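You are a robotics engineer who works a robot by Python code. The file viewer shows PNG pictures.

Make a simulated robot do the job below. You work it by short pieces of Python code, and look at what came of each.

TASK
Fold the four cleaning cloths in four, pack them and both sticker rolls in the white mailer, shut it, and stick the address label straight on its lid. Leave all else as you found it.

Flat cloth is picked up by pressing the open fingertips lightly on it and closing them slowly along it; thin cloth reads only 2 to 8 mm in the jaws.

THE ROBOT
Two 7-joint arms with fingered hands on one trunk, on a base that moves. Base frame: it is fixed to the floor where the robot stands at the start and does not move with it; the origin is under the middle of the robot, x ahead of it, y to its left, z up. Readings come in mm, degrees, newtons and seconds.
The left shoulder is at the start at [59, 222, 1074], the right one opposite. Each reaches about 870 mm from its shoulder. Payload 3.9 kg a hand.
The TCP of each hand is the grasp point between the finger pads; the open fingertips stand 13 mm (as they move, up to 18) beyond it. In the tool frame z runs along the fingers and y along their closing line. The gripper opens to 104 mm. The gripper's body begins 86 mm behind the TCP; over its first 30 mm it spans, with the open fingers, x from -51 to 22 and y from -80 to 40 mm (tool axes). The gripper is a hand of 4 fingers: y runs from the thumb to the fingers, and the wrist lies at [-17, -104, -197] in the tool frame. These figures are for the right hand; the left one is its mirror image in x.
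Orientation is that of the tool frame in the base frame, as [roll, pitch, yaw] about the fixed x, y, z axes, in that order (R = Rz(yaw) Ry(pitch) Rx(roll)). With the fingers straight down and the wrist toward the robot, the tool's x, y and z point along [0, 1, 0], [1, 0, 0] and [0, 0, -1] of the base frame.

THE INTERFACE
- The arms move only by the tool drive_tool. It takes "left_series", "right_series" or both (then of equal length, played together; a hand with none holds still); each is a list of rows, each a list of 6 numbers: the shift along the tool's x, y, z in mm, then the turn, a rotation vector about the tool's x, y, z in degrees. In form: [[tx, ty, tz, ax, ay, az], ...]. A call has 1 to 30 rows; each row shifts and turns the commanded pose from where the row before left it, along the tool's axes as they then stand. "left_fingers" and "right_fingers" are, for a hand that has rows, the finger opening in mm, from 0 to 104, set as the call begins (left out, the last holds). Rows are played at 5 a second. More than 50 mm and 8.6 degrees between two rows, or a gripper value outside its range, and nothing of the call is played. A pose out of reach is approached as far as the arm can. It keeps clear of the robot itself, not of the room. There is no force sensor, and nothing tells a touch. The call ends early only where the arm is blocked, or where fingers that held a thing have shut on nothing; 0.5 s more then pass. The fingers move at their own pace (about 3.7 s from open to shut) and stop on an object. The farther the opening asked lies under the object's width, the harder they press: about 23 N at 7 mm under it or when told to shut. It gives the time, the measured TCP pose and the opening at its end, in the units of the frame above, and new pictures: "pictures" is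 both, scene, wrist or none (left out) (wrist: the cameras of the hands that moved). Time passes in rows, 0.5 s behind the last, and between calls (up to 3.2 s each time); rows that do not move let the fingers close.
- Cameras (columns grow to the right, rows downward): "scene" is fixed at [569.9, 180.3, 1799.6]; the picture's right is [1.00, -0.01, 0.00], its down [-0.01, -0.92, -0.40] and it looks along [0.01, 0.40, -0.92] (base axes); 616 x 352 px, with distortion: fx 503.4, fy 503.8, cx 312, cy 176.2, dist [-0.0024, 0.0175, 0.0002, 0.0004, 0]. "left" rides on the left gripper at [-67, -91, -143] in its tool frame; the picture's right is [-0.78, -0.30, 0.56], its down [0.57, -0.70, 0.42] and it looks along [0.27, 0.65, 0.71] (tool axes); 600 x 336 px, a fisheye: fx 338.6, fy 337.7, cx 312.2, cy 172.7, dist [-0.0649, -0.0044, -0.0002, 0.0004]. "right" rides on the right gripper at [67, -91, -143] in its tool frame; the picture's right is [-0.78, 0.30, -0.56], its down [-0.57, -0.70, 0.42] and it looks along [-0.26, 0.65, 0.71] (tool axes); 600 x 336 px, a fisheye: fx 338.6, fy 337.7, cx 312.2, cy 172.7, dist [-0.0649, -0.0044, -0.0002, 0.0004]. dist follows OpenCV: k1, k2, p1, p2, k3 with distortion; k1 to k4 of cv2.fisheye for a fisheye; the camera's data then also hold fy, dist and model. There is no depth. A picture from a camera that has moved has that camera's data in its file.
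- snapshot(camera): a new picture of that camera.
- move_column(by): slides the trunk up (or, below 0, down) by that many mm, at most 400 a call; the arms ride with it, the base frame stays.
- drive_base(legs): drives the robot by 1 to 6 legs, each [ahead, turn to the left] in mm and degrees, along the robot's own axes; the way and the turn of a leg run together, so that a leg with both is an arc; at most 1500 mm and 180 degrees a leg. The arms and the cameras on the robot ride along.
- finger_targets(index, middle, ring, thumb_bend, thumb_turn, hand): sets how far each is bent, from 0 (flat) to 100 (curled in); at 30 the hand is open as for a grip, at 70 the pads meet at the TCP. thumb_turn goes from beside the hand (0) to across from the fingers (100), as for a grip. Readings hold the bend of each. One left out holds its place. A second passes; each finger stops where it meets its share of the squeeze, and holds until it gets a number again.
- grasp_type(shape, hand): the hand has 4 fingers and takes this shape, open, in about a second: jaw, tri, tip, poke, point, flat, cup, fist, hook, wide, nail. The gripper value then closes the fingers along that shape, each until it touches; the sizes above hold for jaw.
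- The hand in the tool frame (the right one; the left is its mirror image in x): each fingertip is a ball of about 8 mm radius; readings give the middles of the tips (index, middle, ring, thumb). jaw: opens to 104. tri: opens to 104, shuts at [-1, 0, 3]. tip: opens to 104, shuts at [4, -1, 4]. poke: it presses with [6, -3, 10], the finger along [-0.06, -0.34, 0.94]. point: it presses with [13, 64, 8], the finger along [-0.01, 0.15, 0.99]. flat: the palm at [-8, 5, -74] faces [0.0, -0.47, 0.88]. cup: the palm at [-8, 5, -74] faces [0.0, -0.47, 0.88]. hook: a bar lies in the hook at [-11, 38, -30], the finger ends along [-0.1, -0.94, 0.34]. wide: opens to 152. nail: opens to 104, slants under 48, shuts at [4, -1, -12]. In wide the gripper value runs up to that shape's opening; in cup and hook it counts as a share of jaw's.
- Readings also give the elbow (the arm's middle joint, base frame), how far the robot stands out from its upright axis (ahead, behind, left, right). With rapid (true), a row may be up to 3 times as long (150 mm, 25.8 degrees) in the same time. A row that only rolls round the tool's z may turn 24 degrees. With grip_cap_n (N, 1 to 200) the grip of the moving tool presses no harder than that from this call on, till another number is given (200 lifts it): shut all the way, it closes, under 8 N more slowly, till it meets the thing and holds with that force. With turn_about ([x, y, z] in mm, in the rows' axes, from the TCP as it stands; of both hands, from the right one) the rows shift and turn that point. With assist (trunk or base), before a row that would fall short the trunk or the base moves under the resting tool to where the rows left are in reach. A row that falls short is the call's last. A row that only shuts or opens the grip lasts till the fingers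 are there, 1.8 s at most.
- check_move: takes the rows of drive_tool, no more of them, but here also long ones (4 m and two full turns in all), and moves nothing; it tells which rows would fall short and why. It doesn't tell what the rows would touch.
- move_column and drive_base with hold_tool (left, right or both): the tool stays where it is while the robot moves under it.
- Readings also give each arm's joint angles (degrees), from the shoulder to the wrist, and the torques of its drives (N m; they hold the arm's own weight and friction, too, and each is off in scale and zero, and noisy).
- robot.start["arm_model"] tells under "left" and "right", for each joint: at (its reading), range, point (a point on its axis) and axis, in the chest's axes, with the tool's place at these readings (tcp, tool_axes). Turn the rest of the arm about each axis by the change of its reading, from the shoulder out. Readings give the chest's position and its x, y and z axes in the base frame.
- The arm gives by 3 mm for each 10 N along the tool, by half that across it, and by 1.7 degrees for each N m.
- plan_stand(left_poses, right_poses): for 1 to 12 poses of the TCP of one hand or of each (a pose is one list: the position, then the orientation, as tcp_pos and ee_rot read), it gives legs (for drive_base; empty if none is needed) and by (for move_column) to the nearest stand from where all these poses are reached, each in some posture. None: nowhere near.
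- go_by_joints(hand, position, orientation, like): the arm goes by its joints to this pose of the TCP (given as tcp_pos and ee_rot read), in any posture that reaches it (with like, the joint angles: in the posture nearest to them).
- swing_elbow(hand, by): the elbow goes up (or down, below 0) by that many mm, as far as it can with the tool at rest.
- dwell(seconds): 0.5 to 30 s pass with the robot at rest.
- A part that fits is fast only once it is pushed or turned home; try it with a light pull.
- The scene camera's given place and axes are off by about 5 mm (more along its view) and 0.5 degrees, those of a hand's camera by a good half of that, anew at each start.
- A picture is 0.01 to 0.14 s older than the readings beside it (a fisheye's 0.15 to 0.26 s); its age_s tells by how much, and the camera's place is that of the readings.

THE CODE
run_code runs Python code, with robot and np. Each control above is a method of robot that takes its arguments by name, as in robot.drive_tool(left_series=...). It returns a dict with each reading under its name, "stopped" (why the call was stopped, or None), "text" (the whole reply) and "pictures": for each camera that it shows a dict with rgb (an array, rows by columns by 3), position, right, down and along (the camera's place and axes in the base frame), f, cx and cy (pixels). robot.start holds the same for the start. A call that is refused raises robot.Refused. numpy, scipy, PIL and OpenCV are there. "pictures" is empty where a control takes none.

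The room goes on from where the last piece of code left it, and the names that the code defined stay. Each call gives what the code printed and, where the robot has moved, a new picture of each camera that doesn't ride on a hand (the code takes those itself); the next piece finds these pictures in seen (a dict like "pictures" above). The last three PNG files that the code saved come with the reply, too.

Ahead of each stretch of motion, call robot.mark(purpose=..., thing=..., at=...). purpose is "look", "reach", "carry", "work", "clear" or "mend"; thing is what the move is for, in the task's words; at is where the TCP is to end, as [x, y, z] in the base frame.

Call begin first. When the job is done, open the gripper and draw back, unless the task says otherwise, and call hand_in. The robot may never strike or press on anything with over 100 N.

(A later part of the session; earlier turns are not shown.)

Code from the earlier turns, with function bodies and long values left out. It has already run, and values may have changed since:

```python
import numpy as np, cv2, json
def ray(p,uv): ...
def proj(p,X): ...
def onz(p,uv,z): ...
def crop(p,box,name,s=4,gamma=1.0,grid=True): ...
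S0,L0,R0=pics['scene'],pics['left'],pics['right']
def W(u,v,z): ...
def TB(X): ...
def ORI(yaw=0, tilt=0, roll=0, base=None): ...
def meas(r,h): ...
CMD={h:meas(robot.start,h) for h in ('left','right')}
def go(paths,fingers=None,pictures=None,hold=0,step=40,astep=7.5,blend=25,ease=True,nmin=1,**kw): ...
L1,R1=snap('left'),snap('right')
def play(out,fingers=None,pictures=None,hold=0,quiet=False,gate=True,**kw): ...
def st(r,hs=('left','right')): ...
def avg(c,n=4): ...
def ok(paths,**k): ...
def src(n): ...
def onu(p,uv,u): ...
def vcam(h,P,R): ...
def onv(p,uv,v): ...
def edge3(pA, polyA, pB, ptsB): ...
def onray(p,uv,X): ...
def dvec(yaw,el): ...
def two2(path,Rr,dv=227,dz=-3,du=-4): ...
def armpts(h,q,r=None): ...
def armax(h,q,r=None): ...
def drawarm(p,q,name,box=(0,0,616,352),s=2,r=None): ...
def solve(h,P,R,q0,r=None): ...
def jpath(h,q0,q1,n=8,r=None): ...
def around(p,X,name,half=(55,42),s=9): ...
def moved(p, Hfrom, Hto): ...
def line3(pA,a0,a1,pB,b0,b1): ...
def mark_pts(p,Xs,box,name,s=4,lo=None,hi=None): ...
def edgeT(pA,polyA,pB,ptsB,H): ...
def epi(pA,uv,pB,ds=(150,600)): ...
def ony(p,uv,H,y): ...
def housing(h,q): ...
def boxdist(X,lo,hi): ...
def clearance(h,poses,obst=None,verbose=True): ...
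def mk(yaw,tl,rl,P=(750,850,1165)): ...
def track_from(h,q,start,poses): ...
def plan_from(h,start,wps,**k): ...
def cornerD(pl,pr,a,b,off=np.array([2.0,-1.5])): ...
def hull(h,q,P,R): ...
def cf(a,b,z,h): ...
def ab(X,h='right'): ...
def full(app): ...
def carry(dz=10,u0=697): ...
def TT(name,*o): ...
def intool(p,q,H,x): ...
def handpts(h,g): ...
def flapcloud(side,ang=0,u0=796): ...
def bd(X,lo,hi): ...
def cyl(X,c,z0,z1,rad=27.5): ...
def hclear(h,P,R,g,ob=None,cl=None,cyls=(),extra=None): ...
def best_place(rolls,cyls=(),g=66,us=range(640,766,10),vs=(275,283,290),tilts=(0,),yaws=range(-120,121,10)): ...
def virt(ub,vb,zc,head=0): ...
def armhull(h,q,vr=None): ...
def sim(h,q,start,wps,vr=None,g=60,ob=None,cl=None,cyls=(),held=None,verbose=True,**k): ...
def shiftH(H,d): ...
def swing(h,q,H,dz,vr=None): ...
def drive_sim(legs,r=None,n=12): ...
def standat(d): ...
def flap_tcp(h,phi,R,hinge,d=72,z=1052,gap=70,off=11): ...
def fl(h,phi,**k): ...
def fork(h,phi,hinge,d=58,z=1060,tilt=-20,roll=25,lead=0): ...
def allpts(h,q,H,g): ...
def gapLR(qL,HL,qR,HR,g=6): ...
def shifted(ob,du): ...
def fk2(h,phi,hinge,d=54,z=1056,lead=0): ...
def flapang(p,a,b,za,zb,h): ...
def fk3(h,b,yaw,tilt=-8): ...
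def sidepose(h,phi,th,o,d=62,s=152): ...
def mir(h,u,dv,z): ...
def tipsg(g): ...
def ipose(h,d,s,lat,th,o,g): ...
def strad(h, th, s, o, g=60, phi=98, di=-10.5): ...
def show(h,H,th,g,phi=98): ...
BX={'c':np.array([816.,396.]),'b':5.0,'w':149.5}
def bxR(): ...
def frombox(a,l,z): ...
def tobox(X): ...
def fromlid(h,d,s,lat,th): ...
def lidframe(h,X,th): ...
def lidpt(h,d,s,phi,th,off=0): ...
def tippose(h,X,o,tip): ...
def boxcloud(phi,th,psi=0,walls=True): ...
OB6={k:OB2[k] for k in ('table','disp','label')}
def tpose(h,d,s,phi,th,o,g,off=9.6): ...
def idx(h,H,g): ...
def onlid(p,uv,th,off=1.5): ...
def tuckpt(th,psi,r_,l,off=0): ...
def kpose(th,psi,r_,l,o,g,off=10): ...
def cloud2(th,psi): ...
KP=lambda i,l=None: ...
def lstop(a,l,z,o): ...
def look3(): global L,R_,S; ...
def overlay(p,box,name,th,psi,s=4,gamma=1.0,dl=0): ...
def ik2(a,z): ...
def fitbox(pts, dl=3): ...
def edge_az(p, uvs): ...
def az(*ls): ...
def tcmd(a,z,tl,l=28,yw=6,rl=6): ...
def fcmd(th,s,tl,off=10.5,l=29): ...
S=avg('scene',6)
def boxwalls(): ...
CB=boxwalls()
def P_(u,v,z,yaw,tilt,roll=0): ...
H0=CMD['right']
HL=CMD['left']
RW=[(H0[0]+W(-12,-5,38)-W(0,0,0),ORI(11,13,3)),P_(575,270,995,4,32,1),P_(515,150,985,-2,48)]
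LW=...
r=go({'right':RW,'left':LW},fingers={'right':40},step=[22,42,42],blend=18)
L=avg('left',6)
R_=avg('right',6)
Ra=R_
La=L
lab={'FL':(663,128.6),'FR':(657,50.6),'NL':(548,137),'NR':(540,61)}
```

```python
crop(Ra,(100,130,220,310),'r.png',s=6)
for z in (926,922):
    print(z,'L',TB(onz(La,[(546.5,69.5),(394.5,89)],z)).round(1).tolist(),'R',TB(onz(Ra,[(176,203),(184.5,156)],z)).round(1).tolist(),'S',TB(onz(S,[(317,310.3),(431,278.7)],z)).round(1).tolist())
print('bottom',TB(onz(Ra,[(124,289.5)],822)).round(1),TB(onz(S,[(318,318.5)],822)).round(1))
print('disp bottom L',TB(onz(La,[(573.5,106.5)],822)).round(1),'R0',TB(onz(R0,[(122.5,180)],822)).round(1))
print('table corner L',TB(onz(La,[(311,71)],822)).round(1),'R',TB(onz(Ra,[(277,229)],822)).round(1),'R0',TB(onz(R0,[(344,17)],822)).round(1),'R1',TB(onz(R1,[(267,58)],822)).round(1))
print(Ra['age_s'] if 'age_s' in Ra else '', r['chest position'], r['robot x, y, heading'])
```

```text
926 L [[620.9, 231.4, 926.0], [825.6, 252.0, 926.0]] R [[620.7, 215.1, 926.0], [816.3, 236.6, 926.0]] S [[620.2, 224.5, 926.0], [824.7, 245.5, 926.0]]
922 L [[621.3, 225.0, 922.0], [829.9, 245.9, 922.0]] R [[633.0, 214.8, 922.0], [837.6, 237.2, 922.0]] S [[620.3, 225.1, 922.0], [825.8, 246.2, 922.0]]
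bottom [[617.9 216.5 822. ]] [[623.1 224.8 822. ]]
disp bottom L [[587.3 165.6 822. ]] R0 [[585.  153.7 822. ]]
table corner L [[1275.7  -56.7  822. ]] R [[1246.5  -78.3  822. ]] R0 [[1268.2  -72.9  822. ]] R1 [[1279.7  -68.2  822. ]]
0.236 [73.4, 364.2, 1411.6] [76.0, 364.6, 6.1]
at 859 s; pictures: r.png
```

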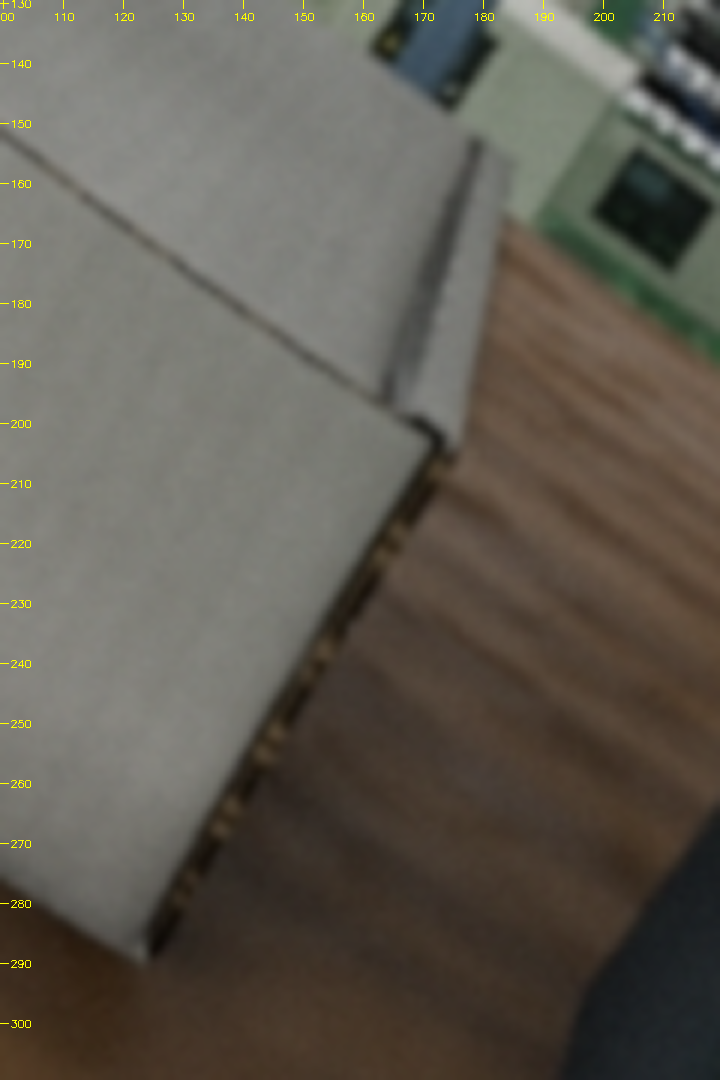

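```python
RW=[P_(500,112,935,-4,60),P_(499,96,902,-4.7,67)]
sim('right',r['right_joint angles'],CMD['right'],RW,g=40,ob=OB6,cl=CB)
print(ok({'right':RW}))
robot.mark(purpose='reach',thing='address label',at=RW[-1][0].tolist())
r=go({'right':RW},step=30,blend=18); st(r,('right',))
Rb=avg('right',6); crop(Rb,(0,0,600,336),'r.png',s=2,gamma=0.8); crop(Rb,(200,120,400,300),'r2.png',s=6,gamma=0.7); print(TB(Rb['position']))
```

```text
right 6 rows; err 0.0 q [  -9.   39.  -57.   65. -114.  -81.  161.] elbow [ 150.  -37. 1171.] |J6|min 58.0 {'label': (25, 5, 4)}
ok
right uvz [499.6  96.2 901.1] err [ 0.6  0.2 -0.9] aerr [ 0.1 -0.2 -0. ] gap 40.3 q [  -8.   38.  -57.   65. -114.  -81.  161.]
t 860.7
right err [ 0.6  0.2 -0.9] tipz [924.7 925.1 926.9 873.6] gap 40.3 tq [1.09, 5.12, 2.89, 4.36, 0.07, -0.98, -0.03] bend [54.0, 55.0, 55.0, 53.0, 100.0]
[340.3 176.5 873.9]
at 861 s; pictures: scene, r.png, r2.png
```

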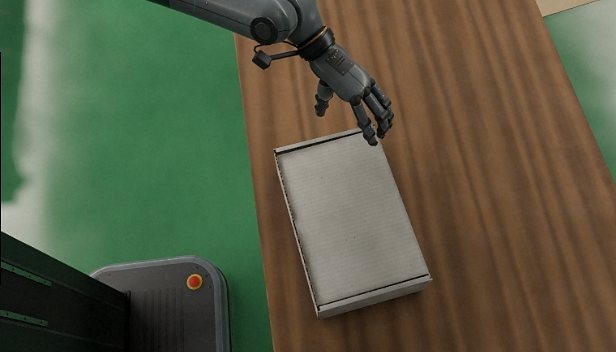

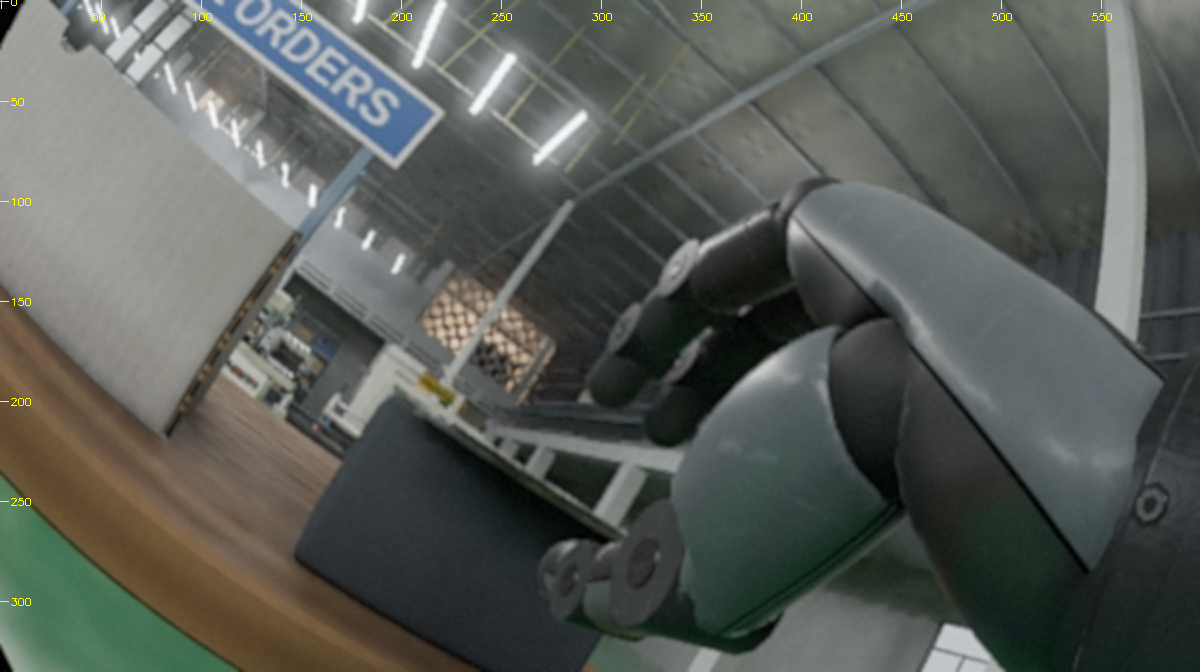

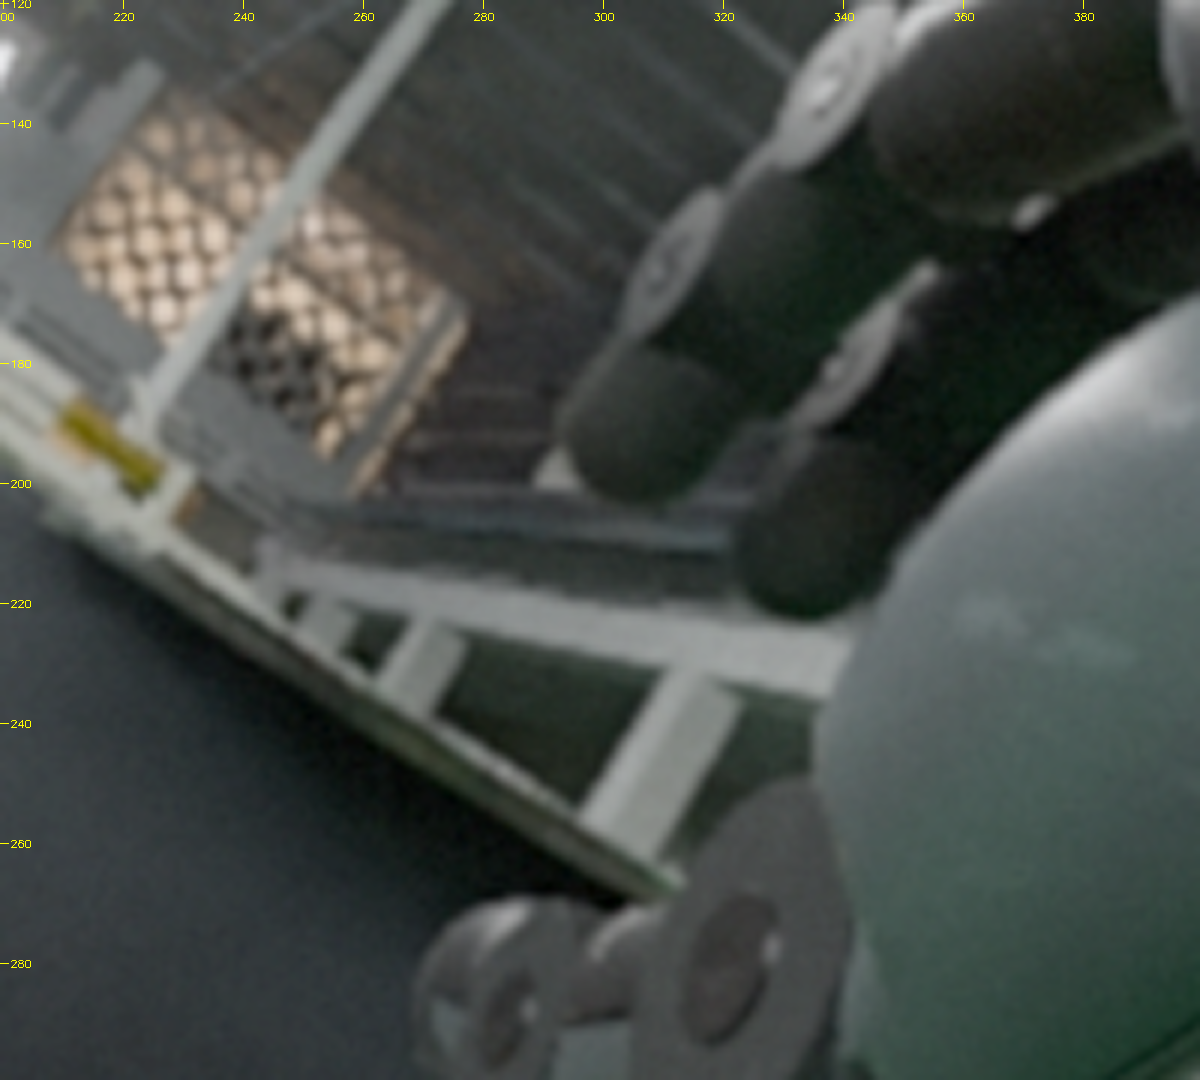

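```python
NL=TT('NL',(Ra,(245,333)),(Rb,(228.5,209)))
TT('bar L',(Ra,(232.3,308.5)),(Rb,(207,203)))
TT('box top',(Ra,(175.5,204)),(Rb,(149.5,117))); TT('box bottom',(Ra,(124,289.5)),(Rb,(84,218)))
for uv in [(229,209.5),(255,229),(285,249.5),(312,265.5)]:
    d=TB(Rb['position']+100*ray(Rb,[uv])[0])-TB(Rb['position']); o=TB(Rb['position'])
    # plane of the near edge
    n=np.array([np.cos(np.radians(-4.7)),np.sin(np.radians(-4.7)),0]); t=((NL-o)@n)/(d@n); print(uv,(o+t*d).round(1))
print(TB(onz(Ra,[(246,268.5),(245,333),(245.5,300)],NL[2])).round(1))
crop(Rb,(195,185,265,240),'r.png',s=14,gamma=0.9)
```

```text
NL [544.1 131.3 893.7] 1.2
bar L [573.2 139.7 891.5] 1.9
box top [622.4 215.9 924.1] 1.0
box bottom [618.2 216.4 821.9] 0.2
(229, 209.5) [544.1 131.7 893.3]
(255, 229) [542.4 111.3 892.1]
(285, 249.5) [540.5  87.3 891.2]
(312, 265.5) [538.6  65.1 891.4]
[[662.1 119.3 893.7]
 [544.3 130.4 893.7]
 [594.9 125.4 893.7]]
at 861 s; pictures: r.png
```

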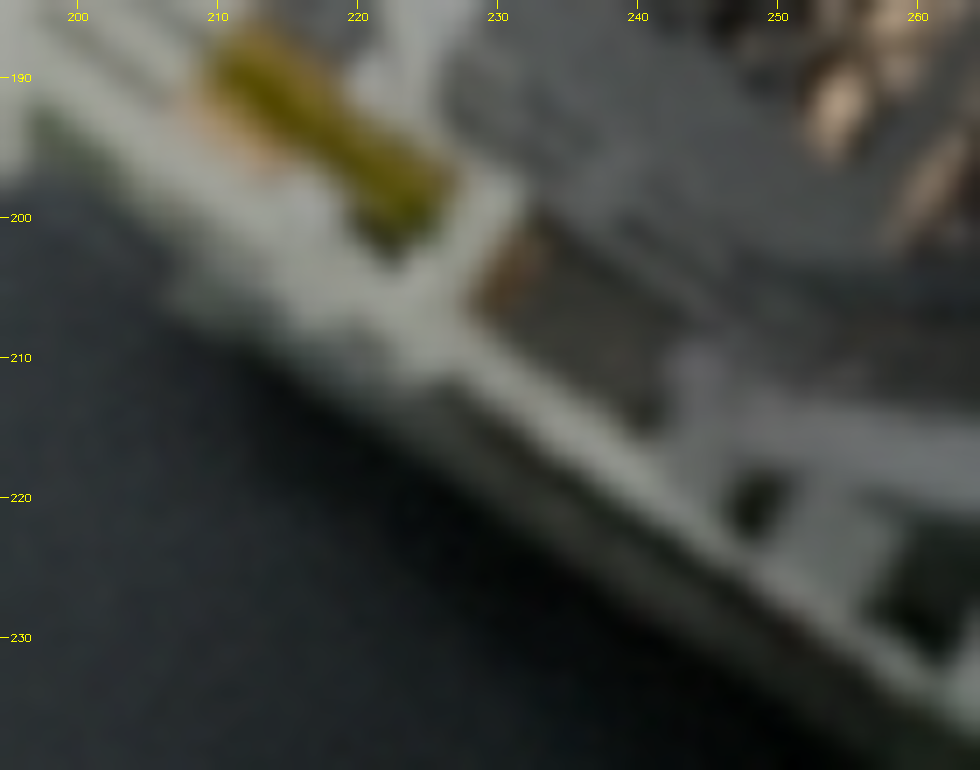

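```python
RW=[P_(522,94.2,895,-5.1,71),P_(553,91.4,893.4,-5.1,72)]
sim('right',r['right_joint angles'],CMD['right'],RW,g=24,ob={'table':OB6['table']},cl=CB)
print(ok({'right':RW}))
robot.mark(purpose='reach',thing='address label',at=RW[-1][0].tolist())
r=go({'right':RW},fingers={'right':22},step=18,blend=10)
r=play({'right':[]},fingers={'right':0},hold=5); st(r,('right',)); print(r['right_fingertips'])
Rc=avg('right',5); L=avg('left',5); crop(Rc,(150,120,400,336),'r.png',s=5,gamma=0.7); crop(L,(490,0,600,115),'l.png',s=8)
```

```text
right 4 rows; err 0.0 q [  -0.   31.  -56.   50. -116.  -84.  167.] elbow [ 195.   -7. 1152.] |J6|min 82.0 {'table': (33, 3, 17)}
ok
right uvz [554.2  91.6 892.7] err [ 1.2  0.2 -0.7] aerr [0.1 0.1 0.1] gap 20.7 q [  -0.   31.  -56.   50. -116.  -84.  167.]
t 862.1
right uvz [555.   91.6 894.6] err [2.  0.2 1.2] aerr [-0.1 -0.4  0. ] gap 1.9 q [   0.   31.  -56.   50. -116.  -84.  167.]
t 863.8
right err [2.  0.2 1.2] tipz [901.8 902.1 901.9 890.4] gap 1.9 tq [1.34, 4.54, 1.87, 1.66, 0.38, -0.12, 0.01] bend [70.0, 70.0, 70.0, 72.0, 100.0]
[[7.5, 8.6, 3.3], [-10.7, 8.9, 3.4], [-29.7, 7.5, -0.2], [0.1, -4.1, 1.0]]
at 864 s; pictures: scene, r.png, l.png
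```

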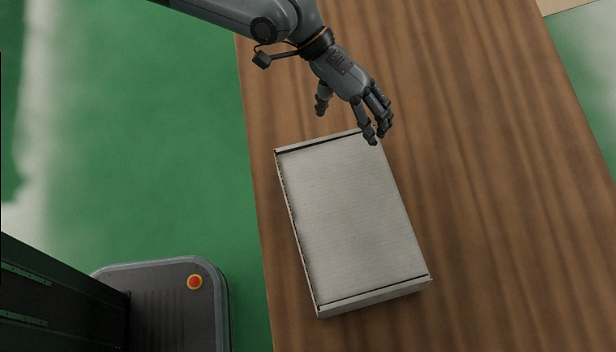

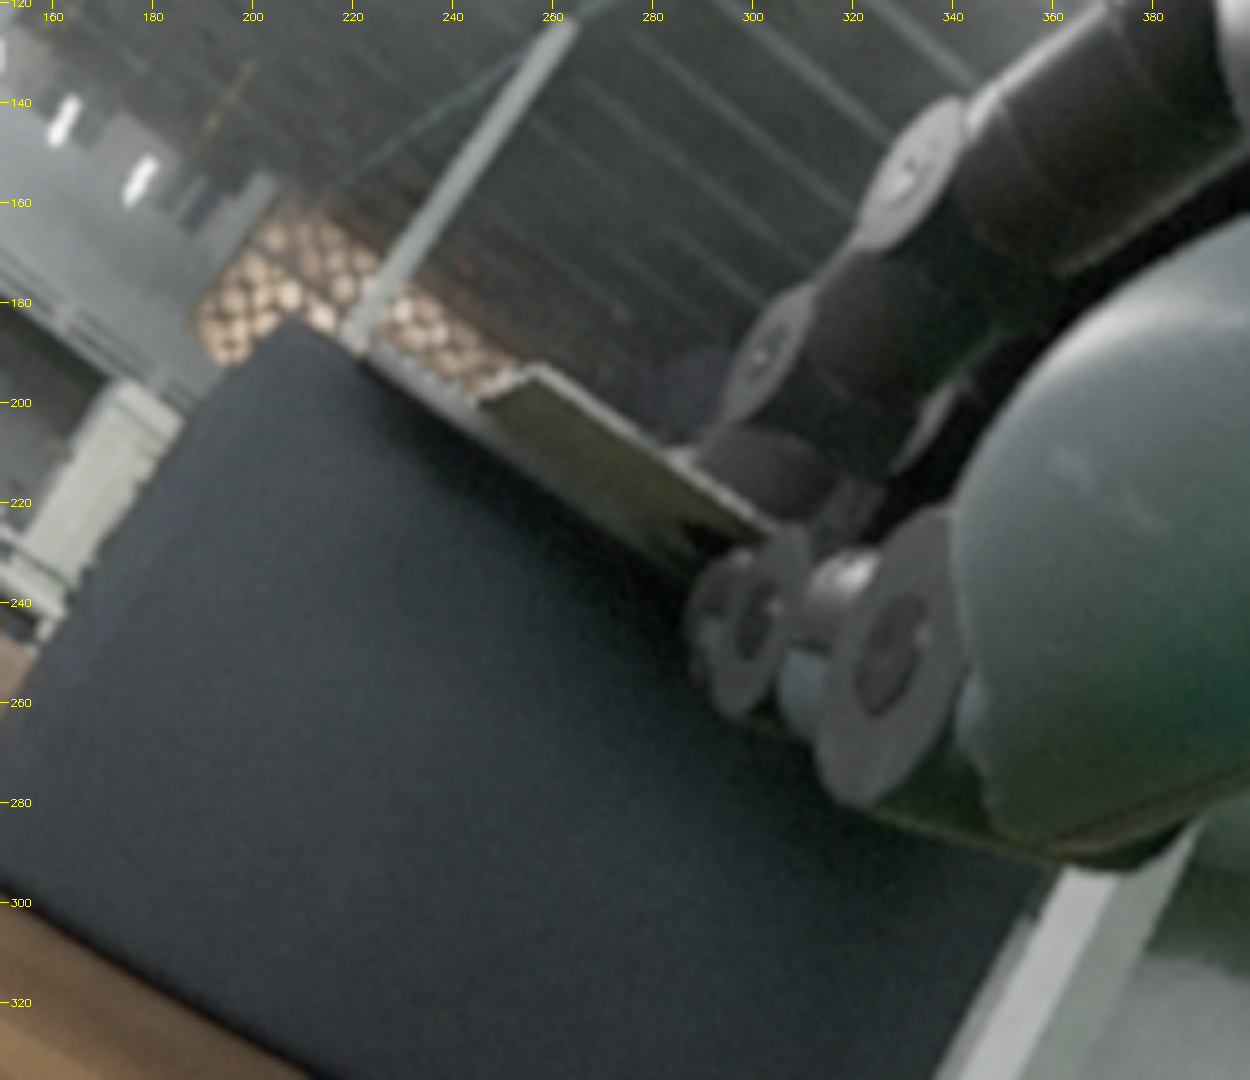

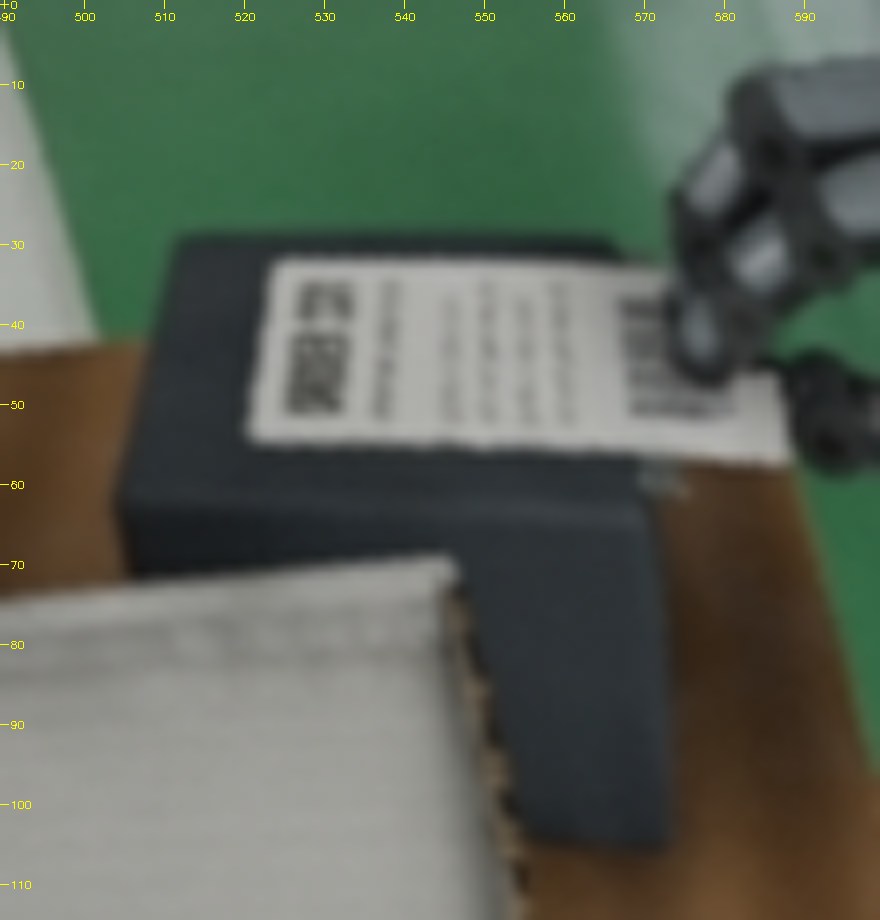

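```python
RW=[P_(554.5,91.3,908,-5.1,66)]
robot.mark(purpose='carry',thing='address label',at=RW[-1][0].tolist())
r=go({'right':RW},step=5,astep=3); st(r,('right',)); print(r['right_fingertips'])
Rc=avg('right',5); L=avg('left',5); crop(Rc,(150,120,400,336),'r.png',s=5,gamma=0.7); crop(L,(490,0,600,115),'l.png',s=8)
```

```text
right uvz [556.6  91.4 907.5] err [ 2.1  0.1 -0.5] aerr [-0.  -0.3  0.2] gap 1.8 q [  -3.   38.  -56.   64. -112.  -75.  161.]
t 865.1
right err [ 2.1  0.1 -0.5] tipz [914.  913.4 912.9 905.1] gap 1.8 tq [1.19, 5.29, 2.63, 3.6, 0.03, -1.01, 0.03] bend [70.0, 70.0, 71.0, 72.0, 100.0]
[[7.5, 8.6, 3.3], [-11.0, 7.7, 2.9], [-29.9, 5.9, 0.0], [-0.4, -2.1, 1.1]]
at 865 s; pictures: scene, r.png, l.png
```

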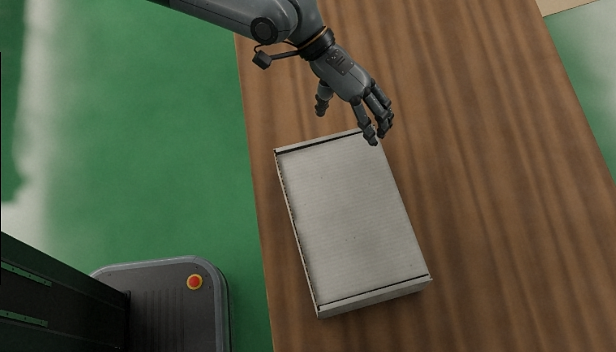

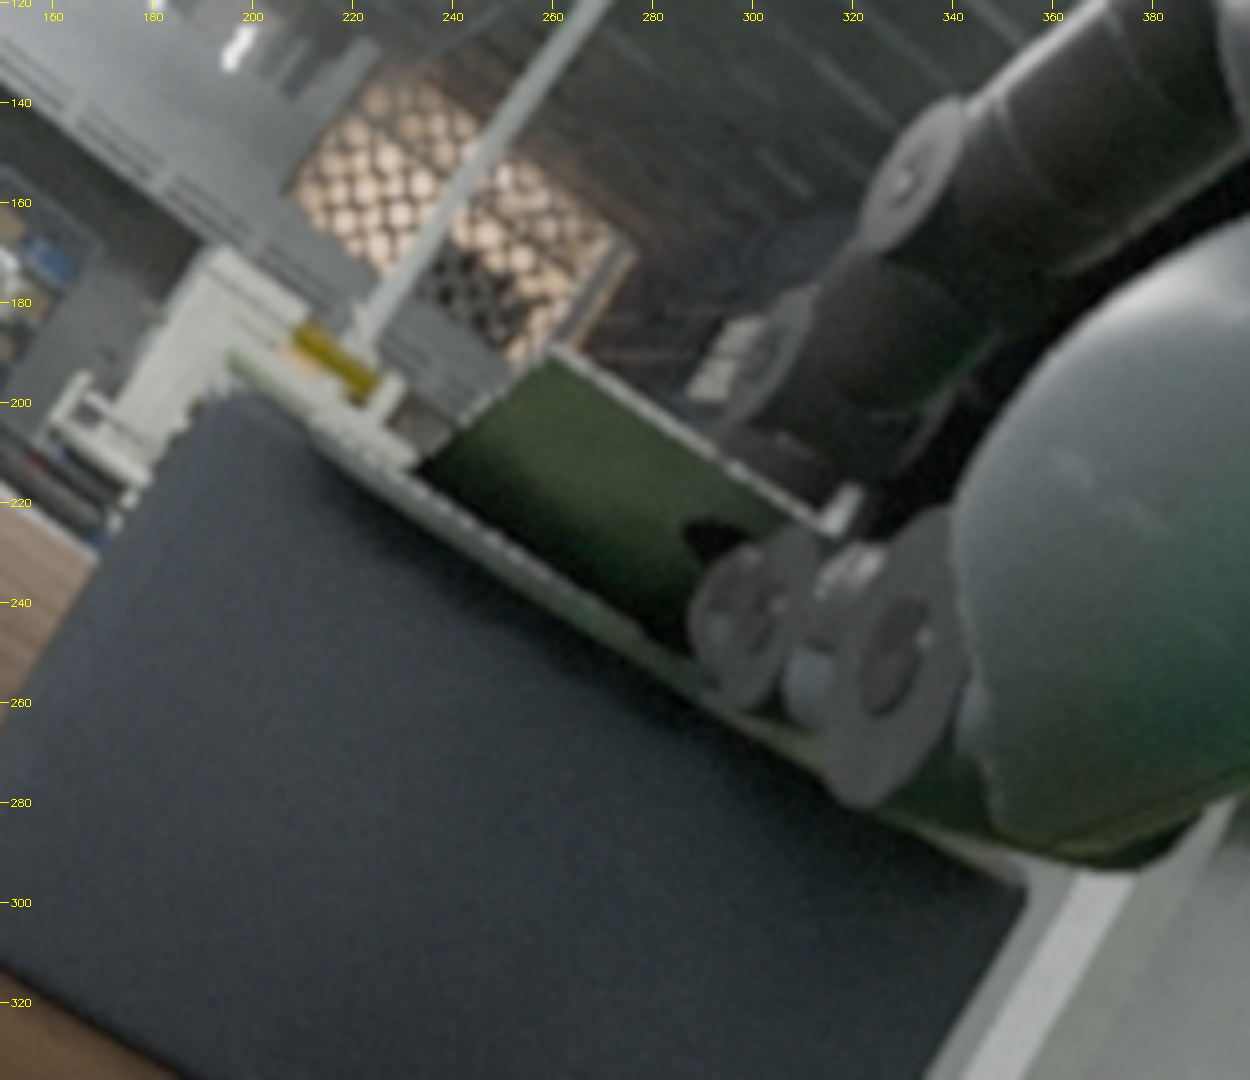

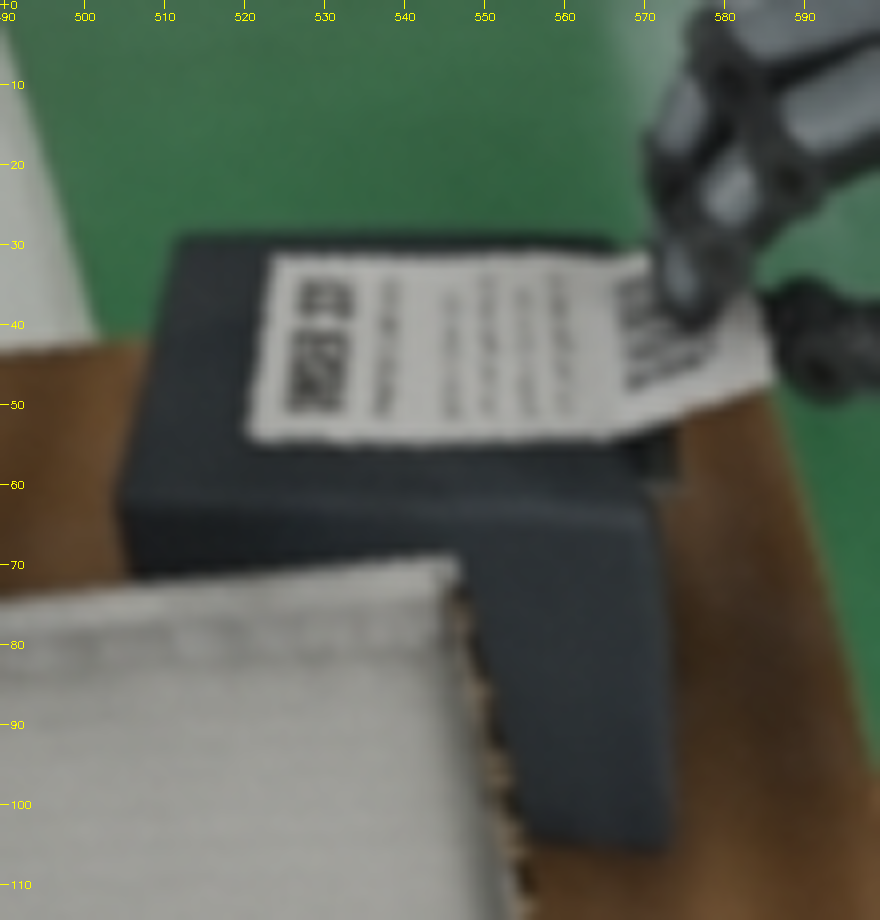

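```python
RW=[P_(560,90.8,922,-5.1,61),P_(568,90.1,938,-5.1,57),P_(575,89.4,956,-5.1,55)]
robot.mark(purpose='carry',thing='address label',at=RW[-1][0].tolist())
r=go({'right':RW},step=7,astep=3,blend=5); st(r,('right',)); print(r['right_fingertips'])
Rc=avg('right',5); L=avg('left',5); crop(Rc,(150,120,400,336),'r.png',s=5,gamma=0.7); crop(L,(490,0,600,115),'l.png',s=8)
```

```text
right uvz [575.7  88.7 955.1] err [ 0.7 -0.7 -0.9] aerr [-0.  -0.1  0.2] gap 1.6 q [ -8.  49. -51.  87. -99. -59. 147.]
t 867.4
right err [ 0.7 -0.7 -0.9] tipz [960.  960.9 959.5 952.7] gap 1.6 tq [3.41, 5.78, 4.23, 5.07, -0.19, -1.05, 0.05] bend [70.0, 70.0, 71.0, 72.0, 100.0]
[[7.0, 7.7, 2.4], [-9.9, 8.9, 2.7], [-30.9, 4.5, -1.2], [-0.4, -2.1, 1.1]]
at 867 s; pictures: scene, r.png, l.png
```

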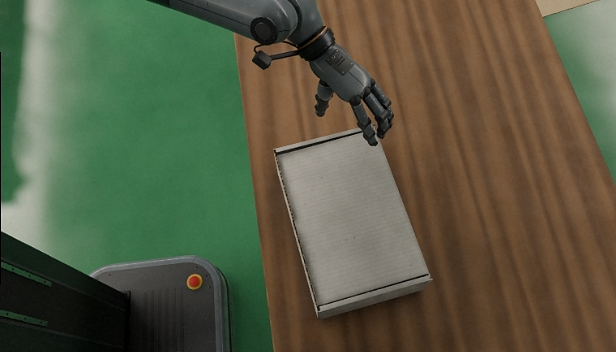

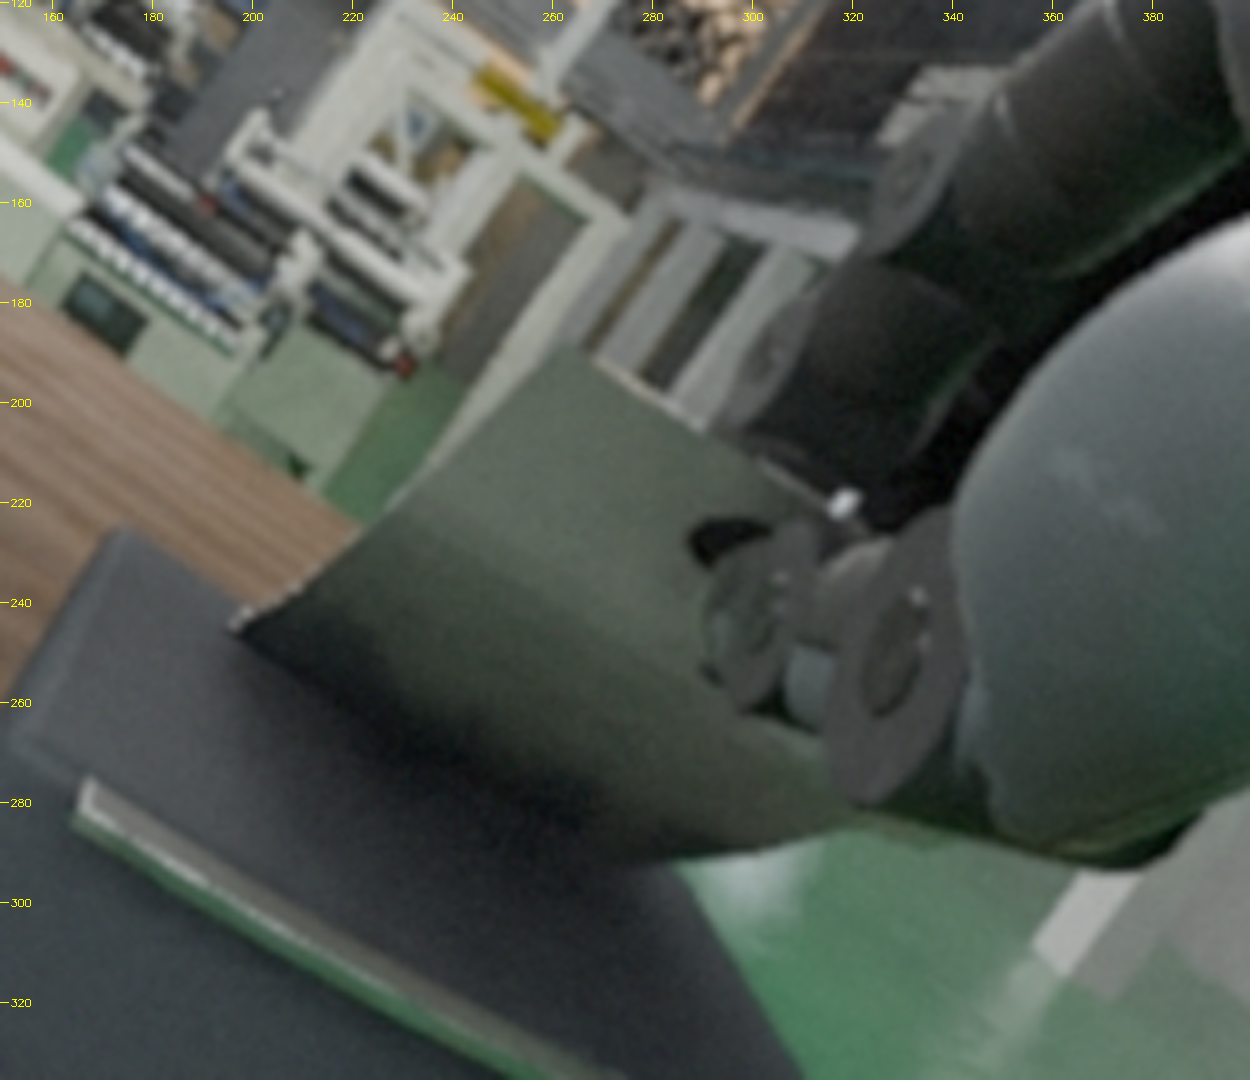

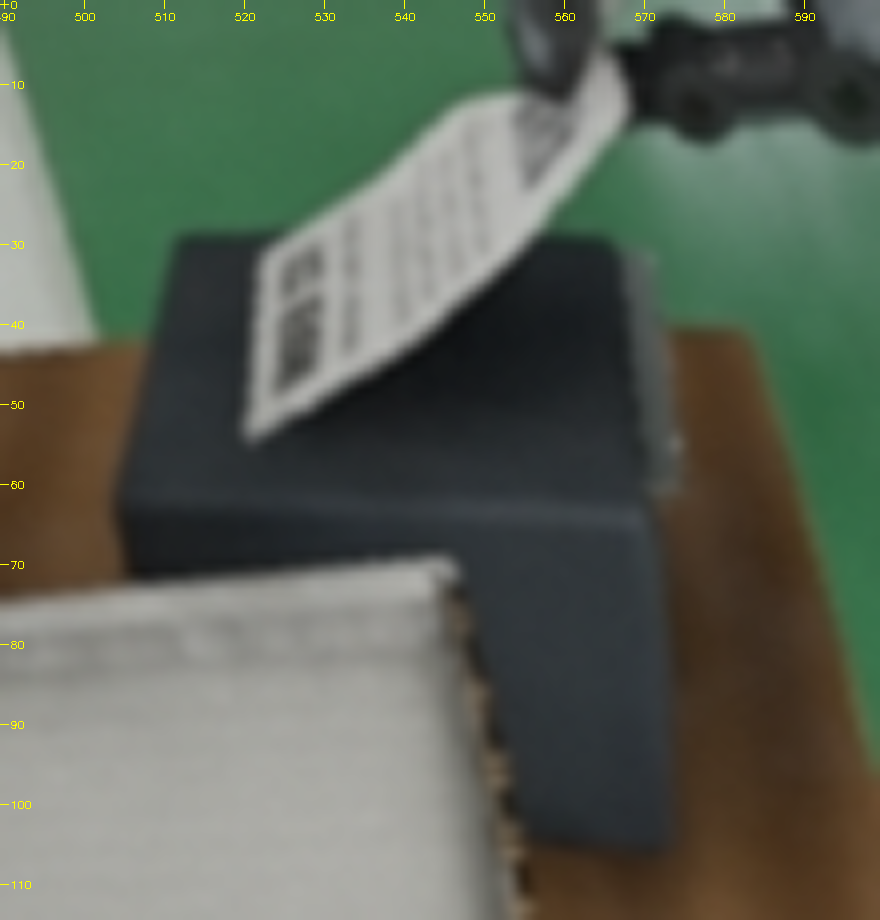

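```python
RW=[P_(583,89,980,-5.1,55),P_(598,105,1025,-4,57),P_(612,160,1042,-1,60)]
sim('right',r['right_joint angles'],CMD['right'],RW,g=0,ob=OB6,cl=CB)
robot.mark(purpose='carry',thing='address label',at=RW[-1][0].tolist())
r=go({'right':RW},step=[9,22,26],astep=4,blend=15); st(r,('right',)); print(r['right_fingertips'])
Rc=avg('right',5); L=avg('left',5); S=avg('scene',5); crop(Rc,(150,120,400,336),'r.png',s=5,gamma=0.7); crop(L,(400,0,600,140),'l.png',s=6); crop(S,(260,250,440,352),'s.png',s=6)
```

```text
right 7 rows; err 0.0 q [ -5.  47. -49.  99. -96. -55. 134.] elbow [ 173.  -73. 1198.] |J6|min 55.0 {'label': (39, 0, 17)}
right uvz [ 612.6  160.1 1041.5] err [ 0.6  0.1 -0.5] aerr [-0.3 -0.1  0.2] gap 1.5 q [ -5.  47. -49.  98. -97. -55. 134.]
t 869.7
right err [ 0.6  0.1 -0.5] tipz [1046.9 1046.5 1046.2 1039.1] gap 1.5 tq [4.44, 4.32, 4.64, 6.55, -0.15, -0.71, 0.03] bend [71.0, 70.0, 71.0, 73.0, 100.0]
[[7.0, 7.7, 2.4], [-10.9, 7.6, 3.3], [-30.9, 4.5, -1.2], [-0.4, -2.1, 1.1]]
at 870 s; pictures: scene, r.png, l.png, s.png
```

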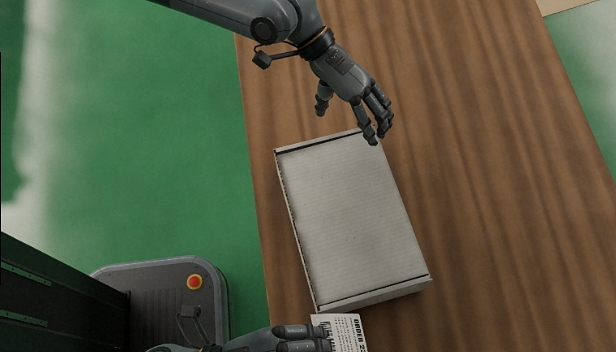

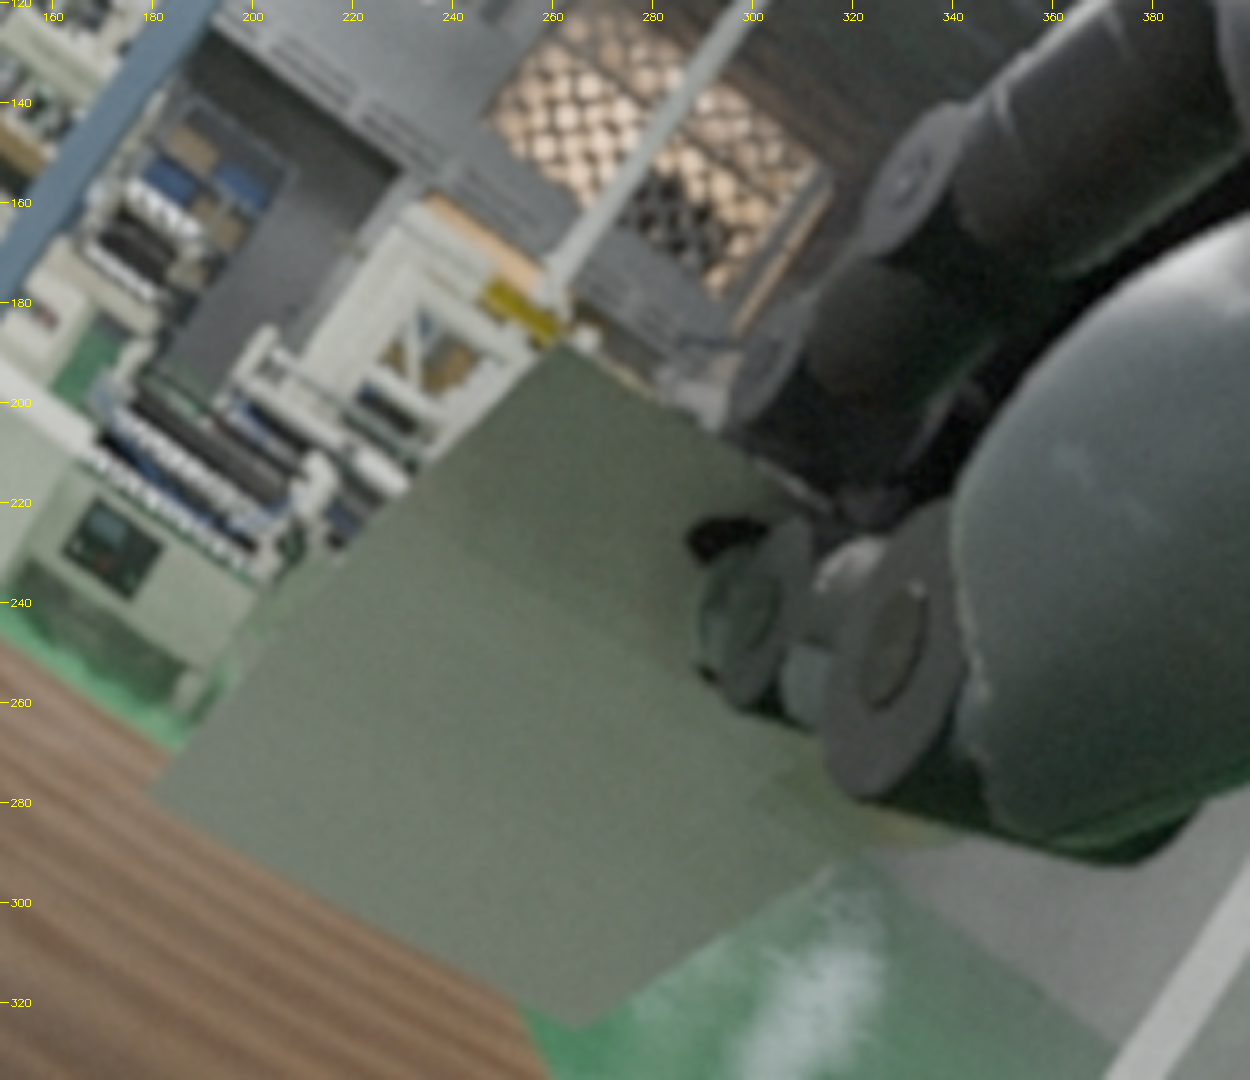

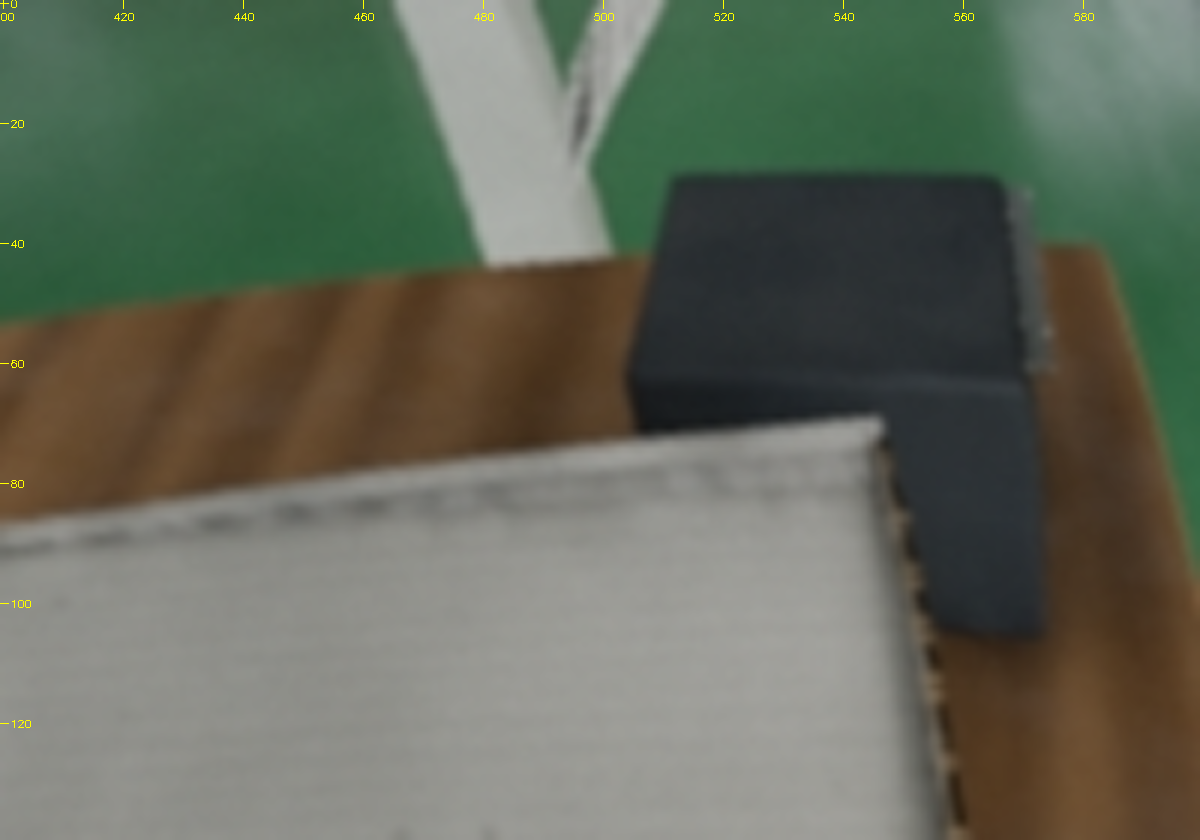

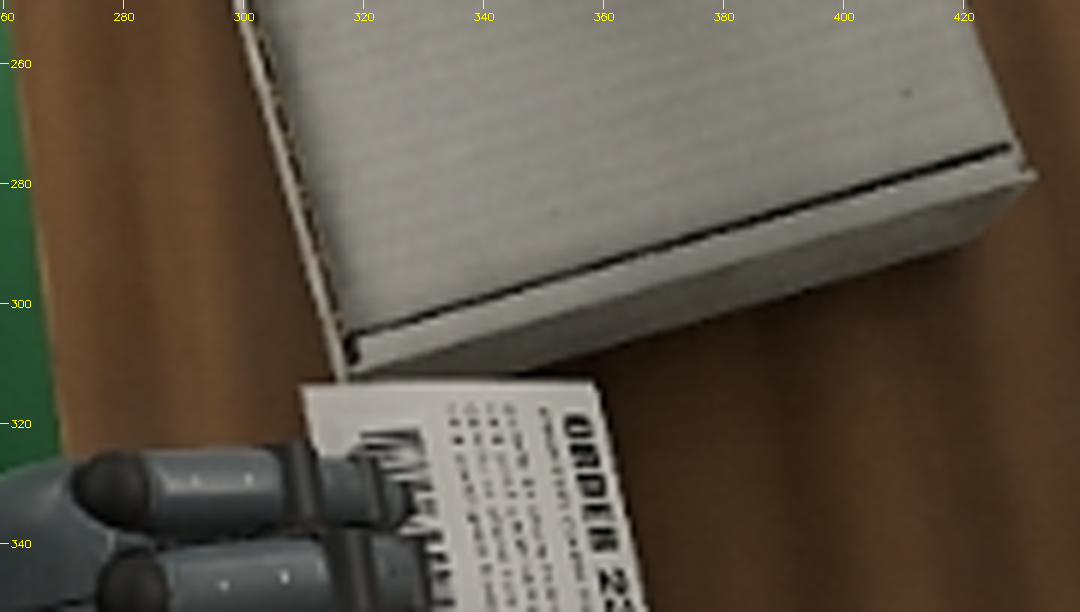

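```python
S=avg('scene',8)
NL=TT('NL',(Rc,(261.5,187.5)),(S,(309.7,313.5))); FL=TT('FL',(Rc,(179,278)),(S,(358.5,312.8)))
print(np.linalg.norm(FL-NL))
P,R=meas(r,'right')
def tl(X): return (W(*X)-P)@R
o=Rc['position']; d=ray(Rc,[(266,326)])[0]
for t in np.arange(200,300,0.5):
    X=TB(o+t*d)
    if abs(np.linalg.norm(X-FL)-77)<0.15: print('FR',X.round(1),'dot',((X-FL)@(FL-NL)/77/np.linalg.norm(FL-NL)).round(3),tl(X).round(1))
print('tool',tl(NL).round(1),tl(FL).round(1))
crop(S,(260,110,440,330),'s.png',s=5)
```

```text
NL [ 604.3  201.  1047.9] 4.0
FL [683.9 200.6 964.7] 3.5
115.09079024839488
FR [636.3 141.6 978.4] dot -0.553 [-17.9 -42.8  52.3]
FR [636.7 141.4 978.3] dot -0.548 [-18.1 -42.7  52.7]
FR [673.6 124.4 967.4] dot -0.114 [-34.4 -33.7  90.3]
FR [674.  124.2 967.3] dot -0.109 [-34.6 -33.6  90.8]
tool [ 40.7   1.3 -10.9] [ 41.9 -31.1  99.5]
at 870 s; pictures: s.png
```

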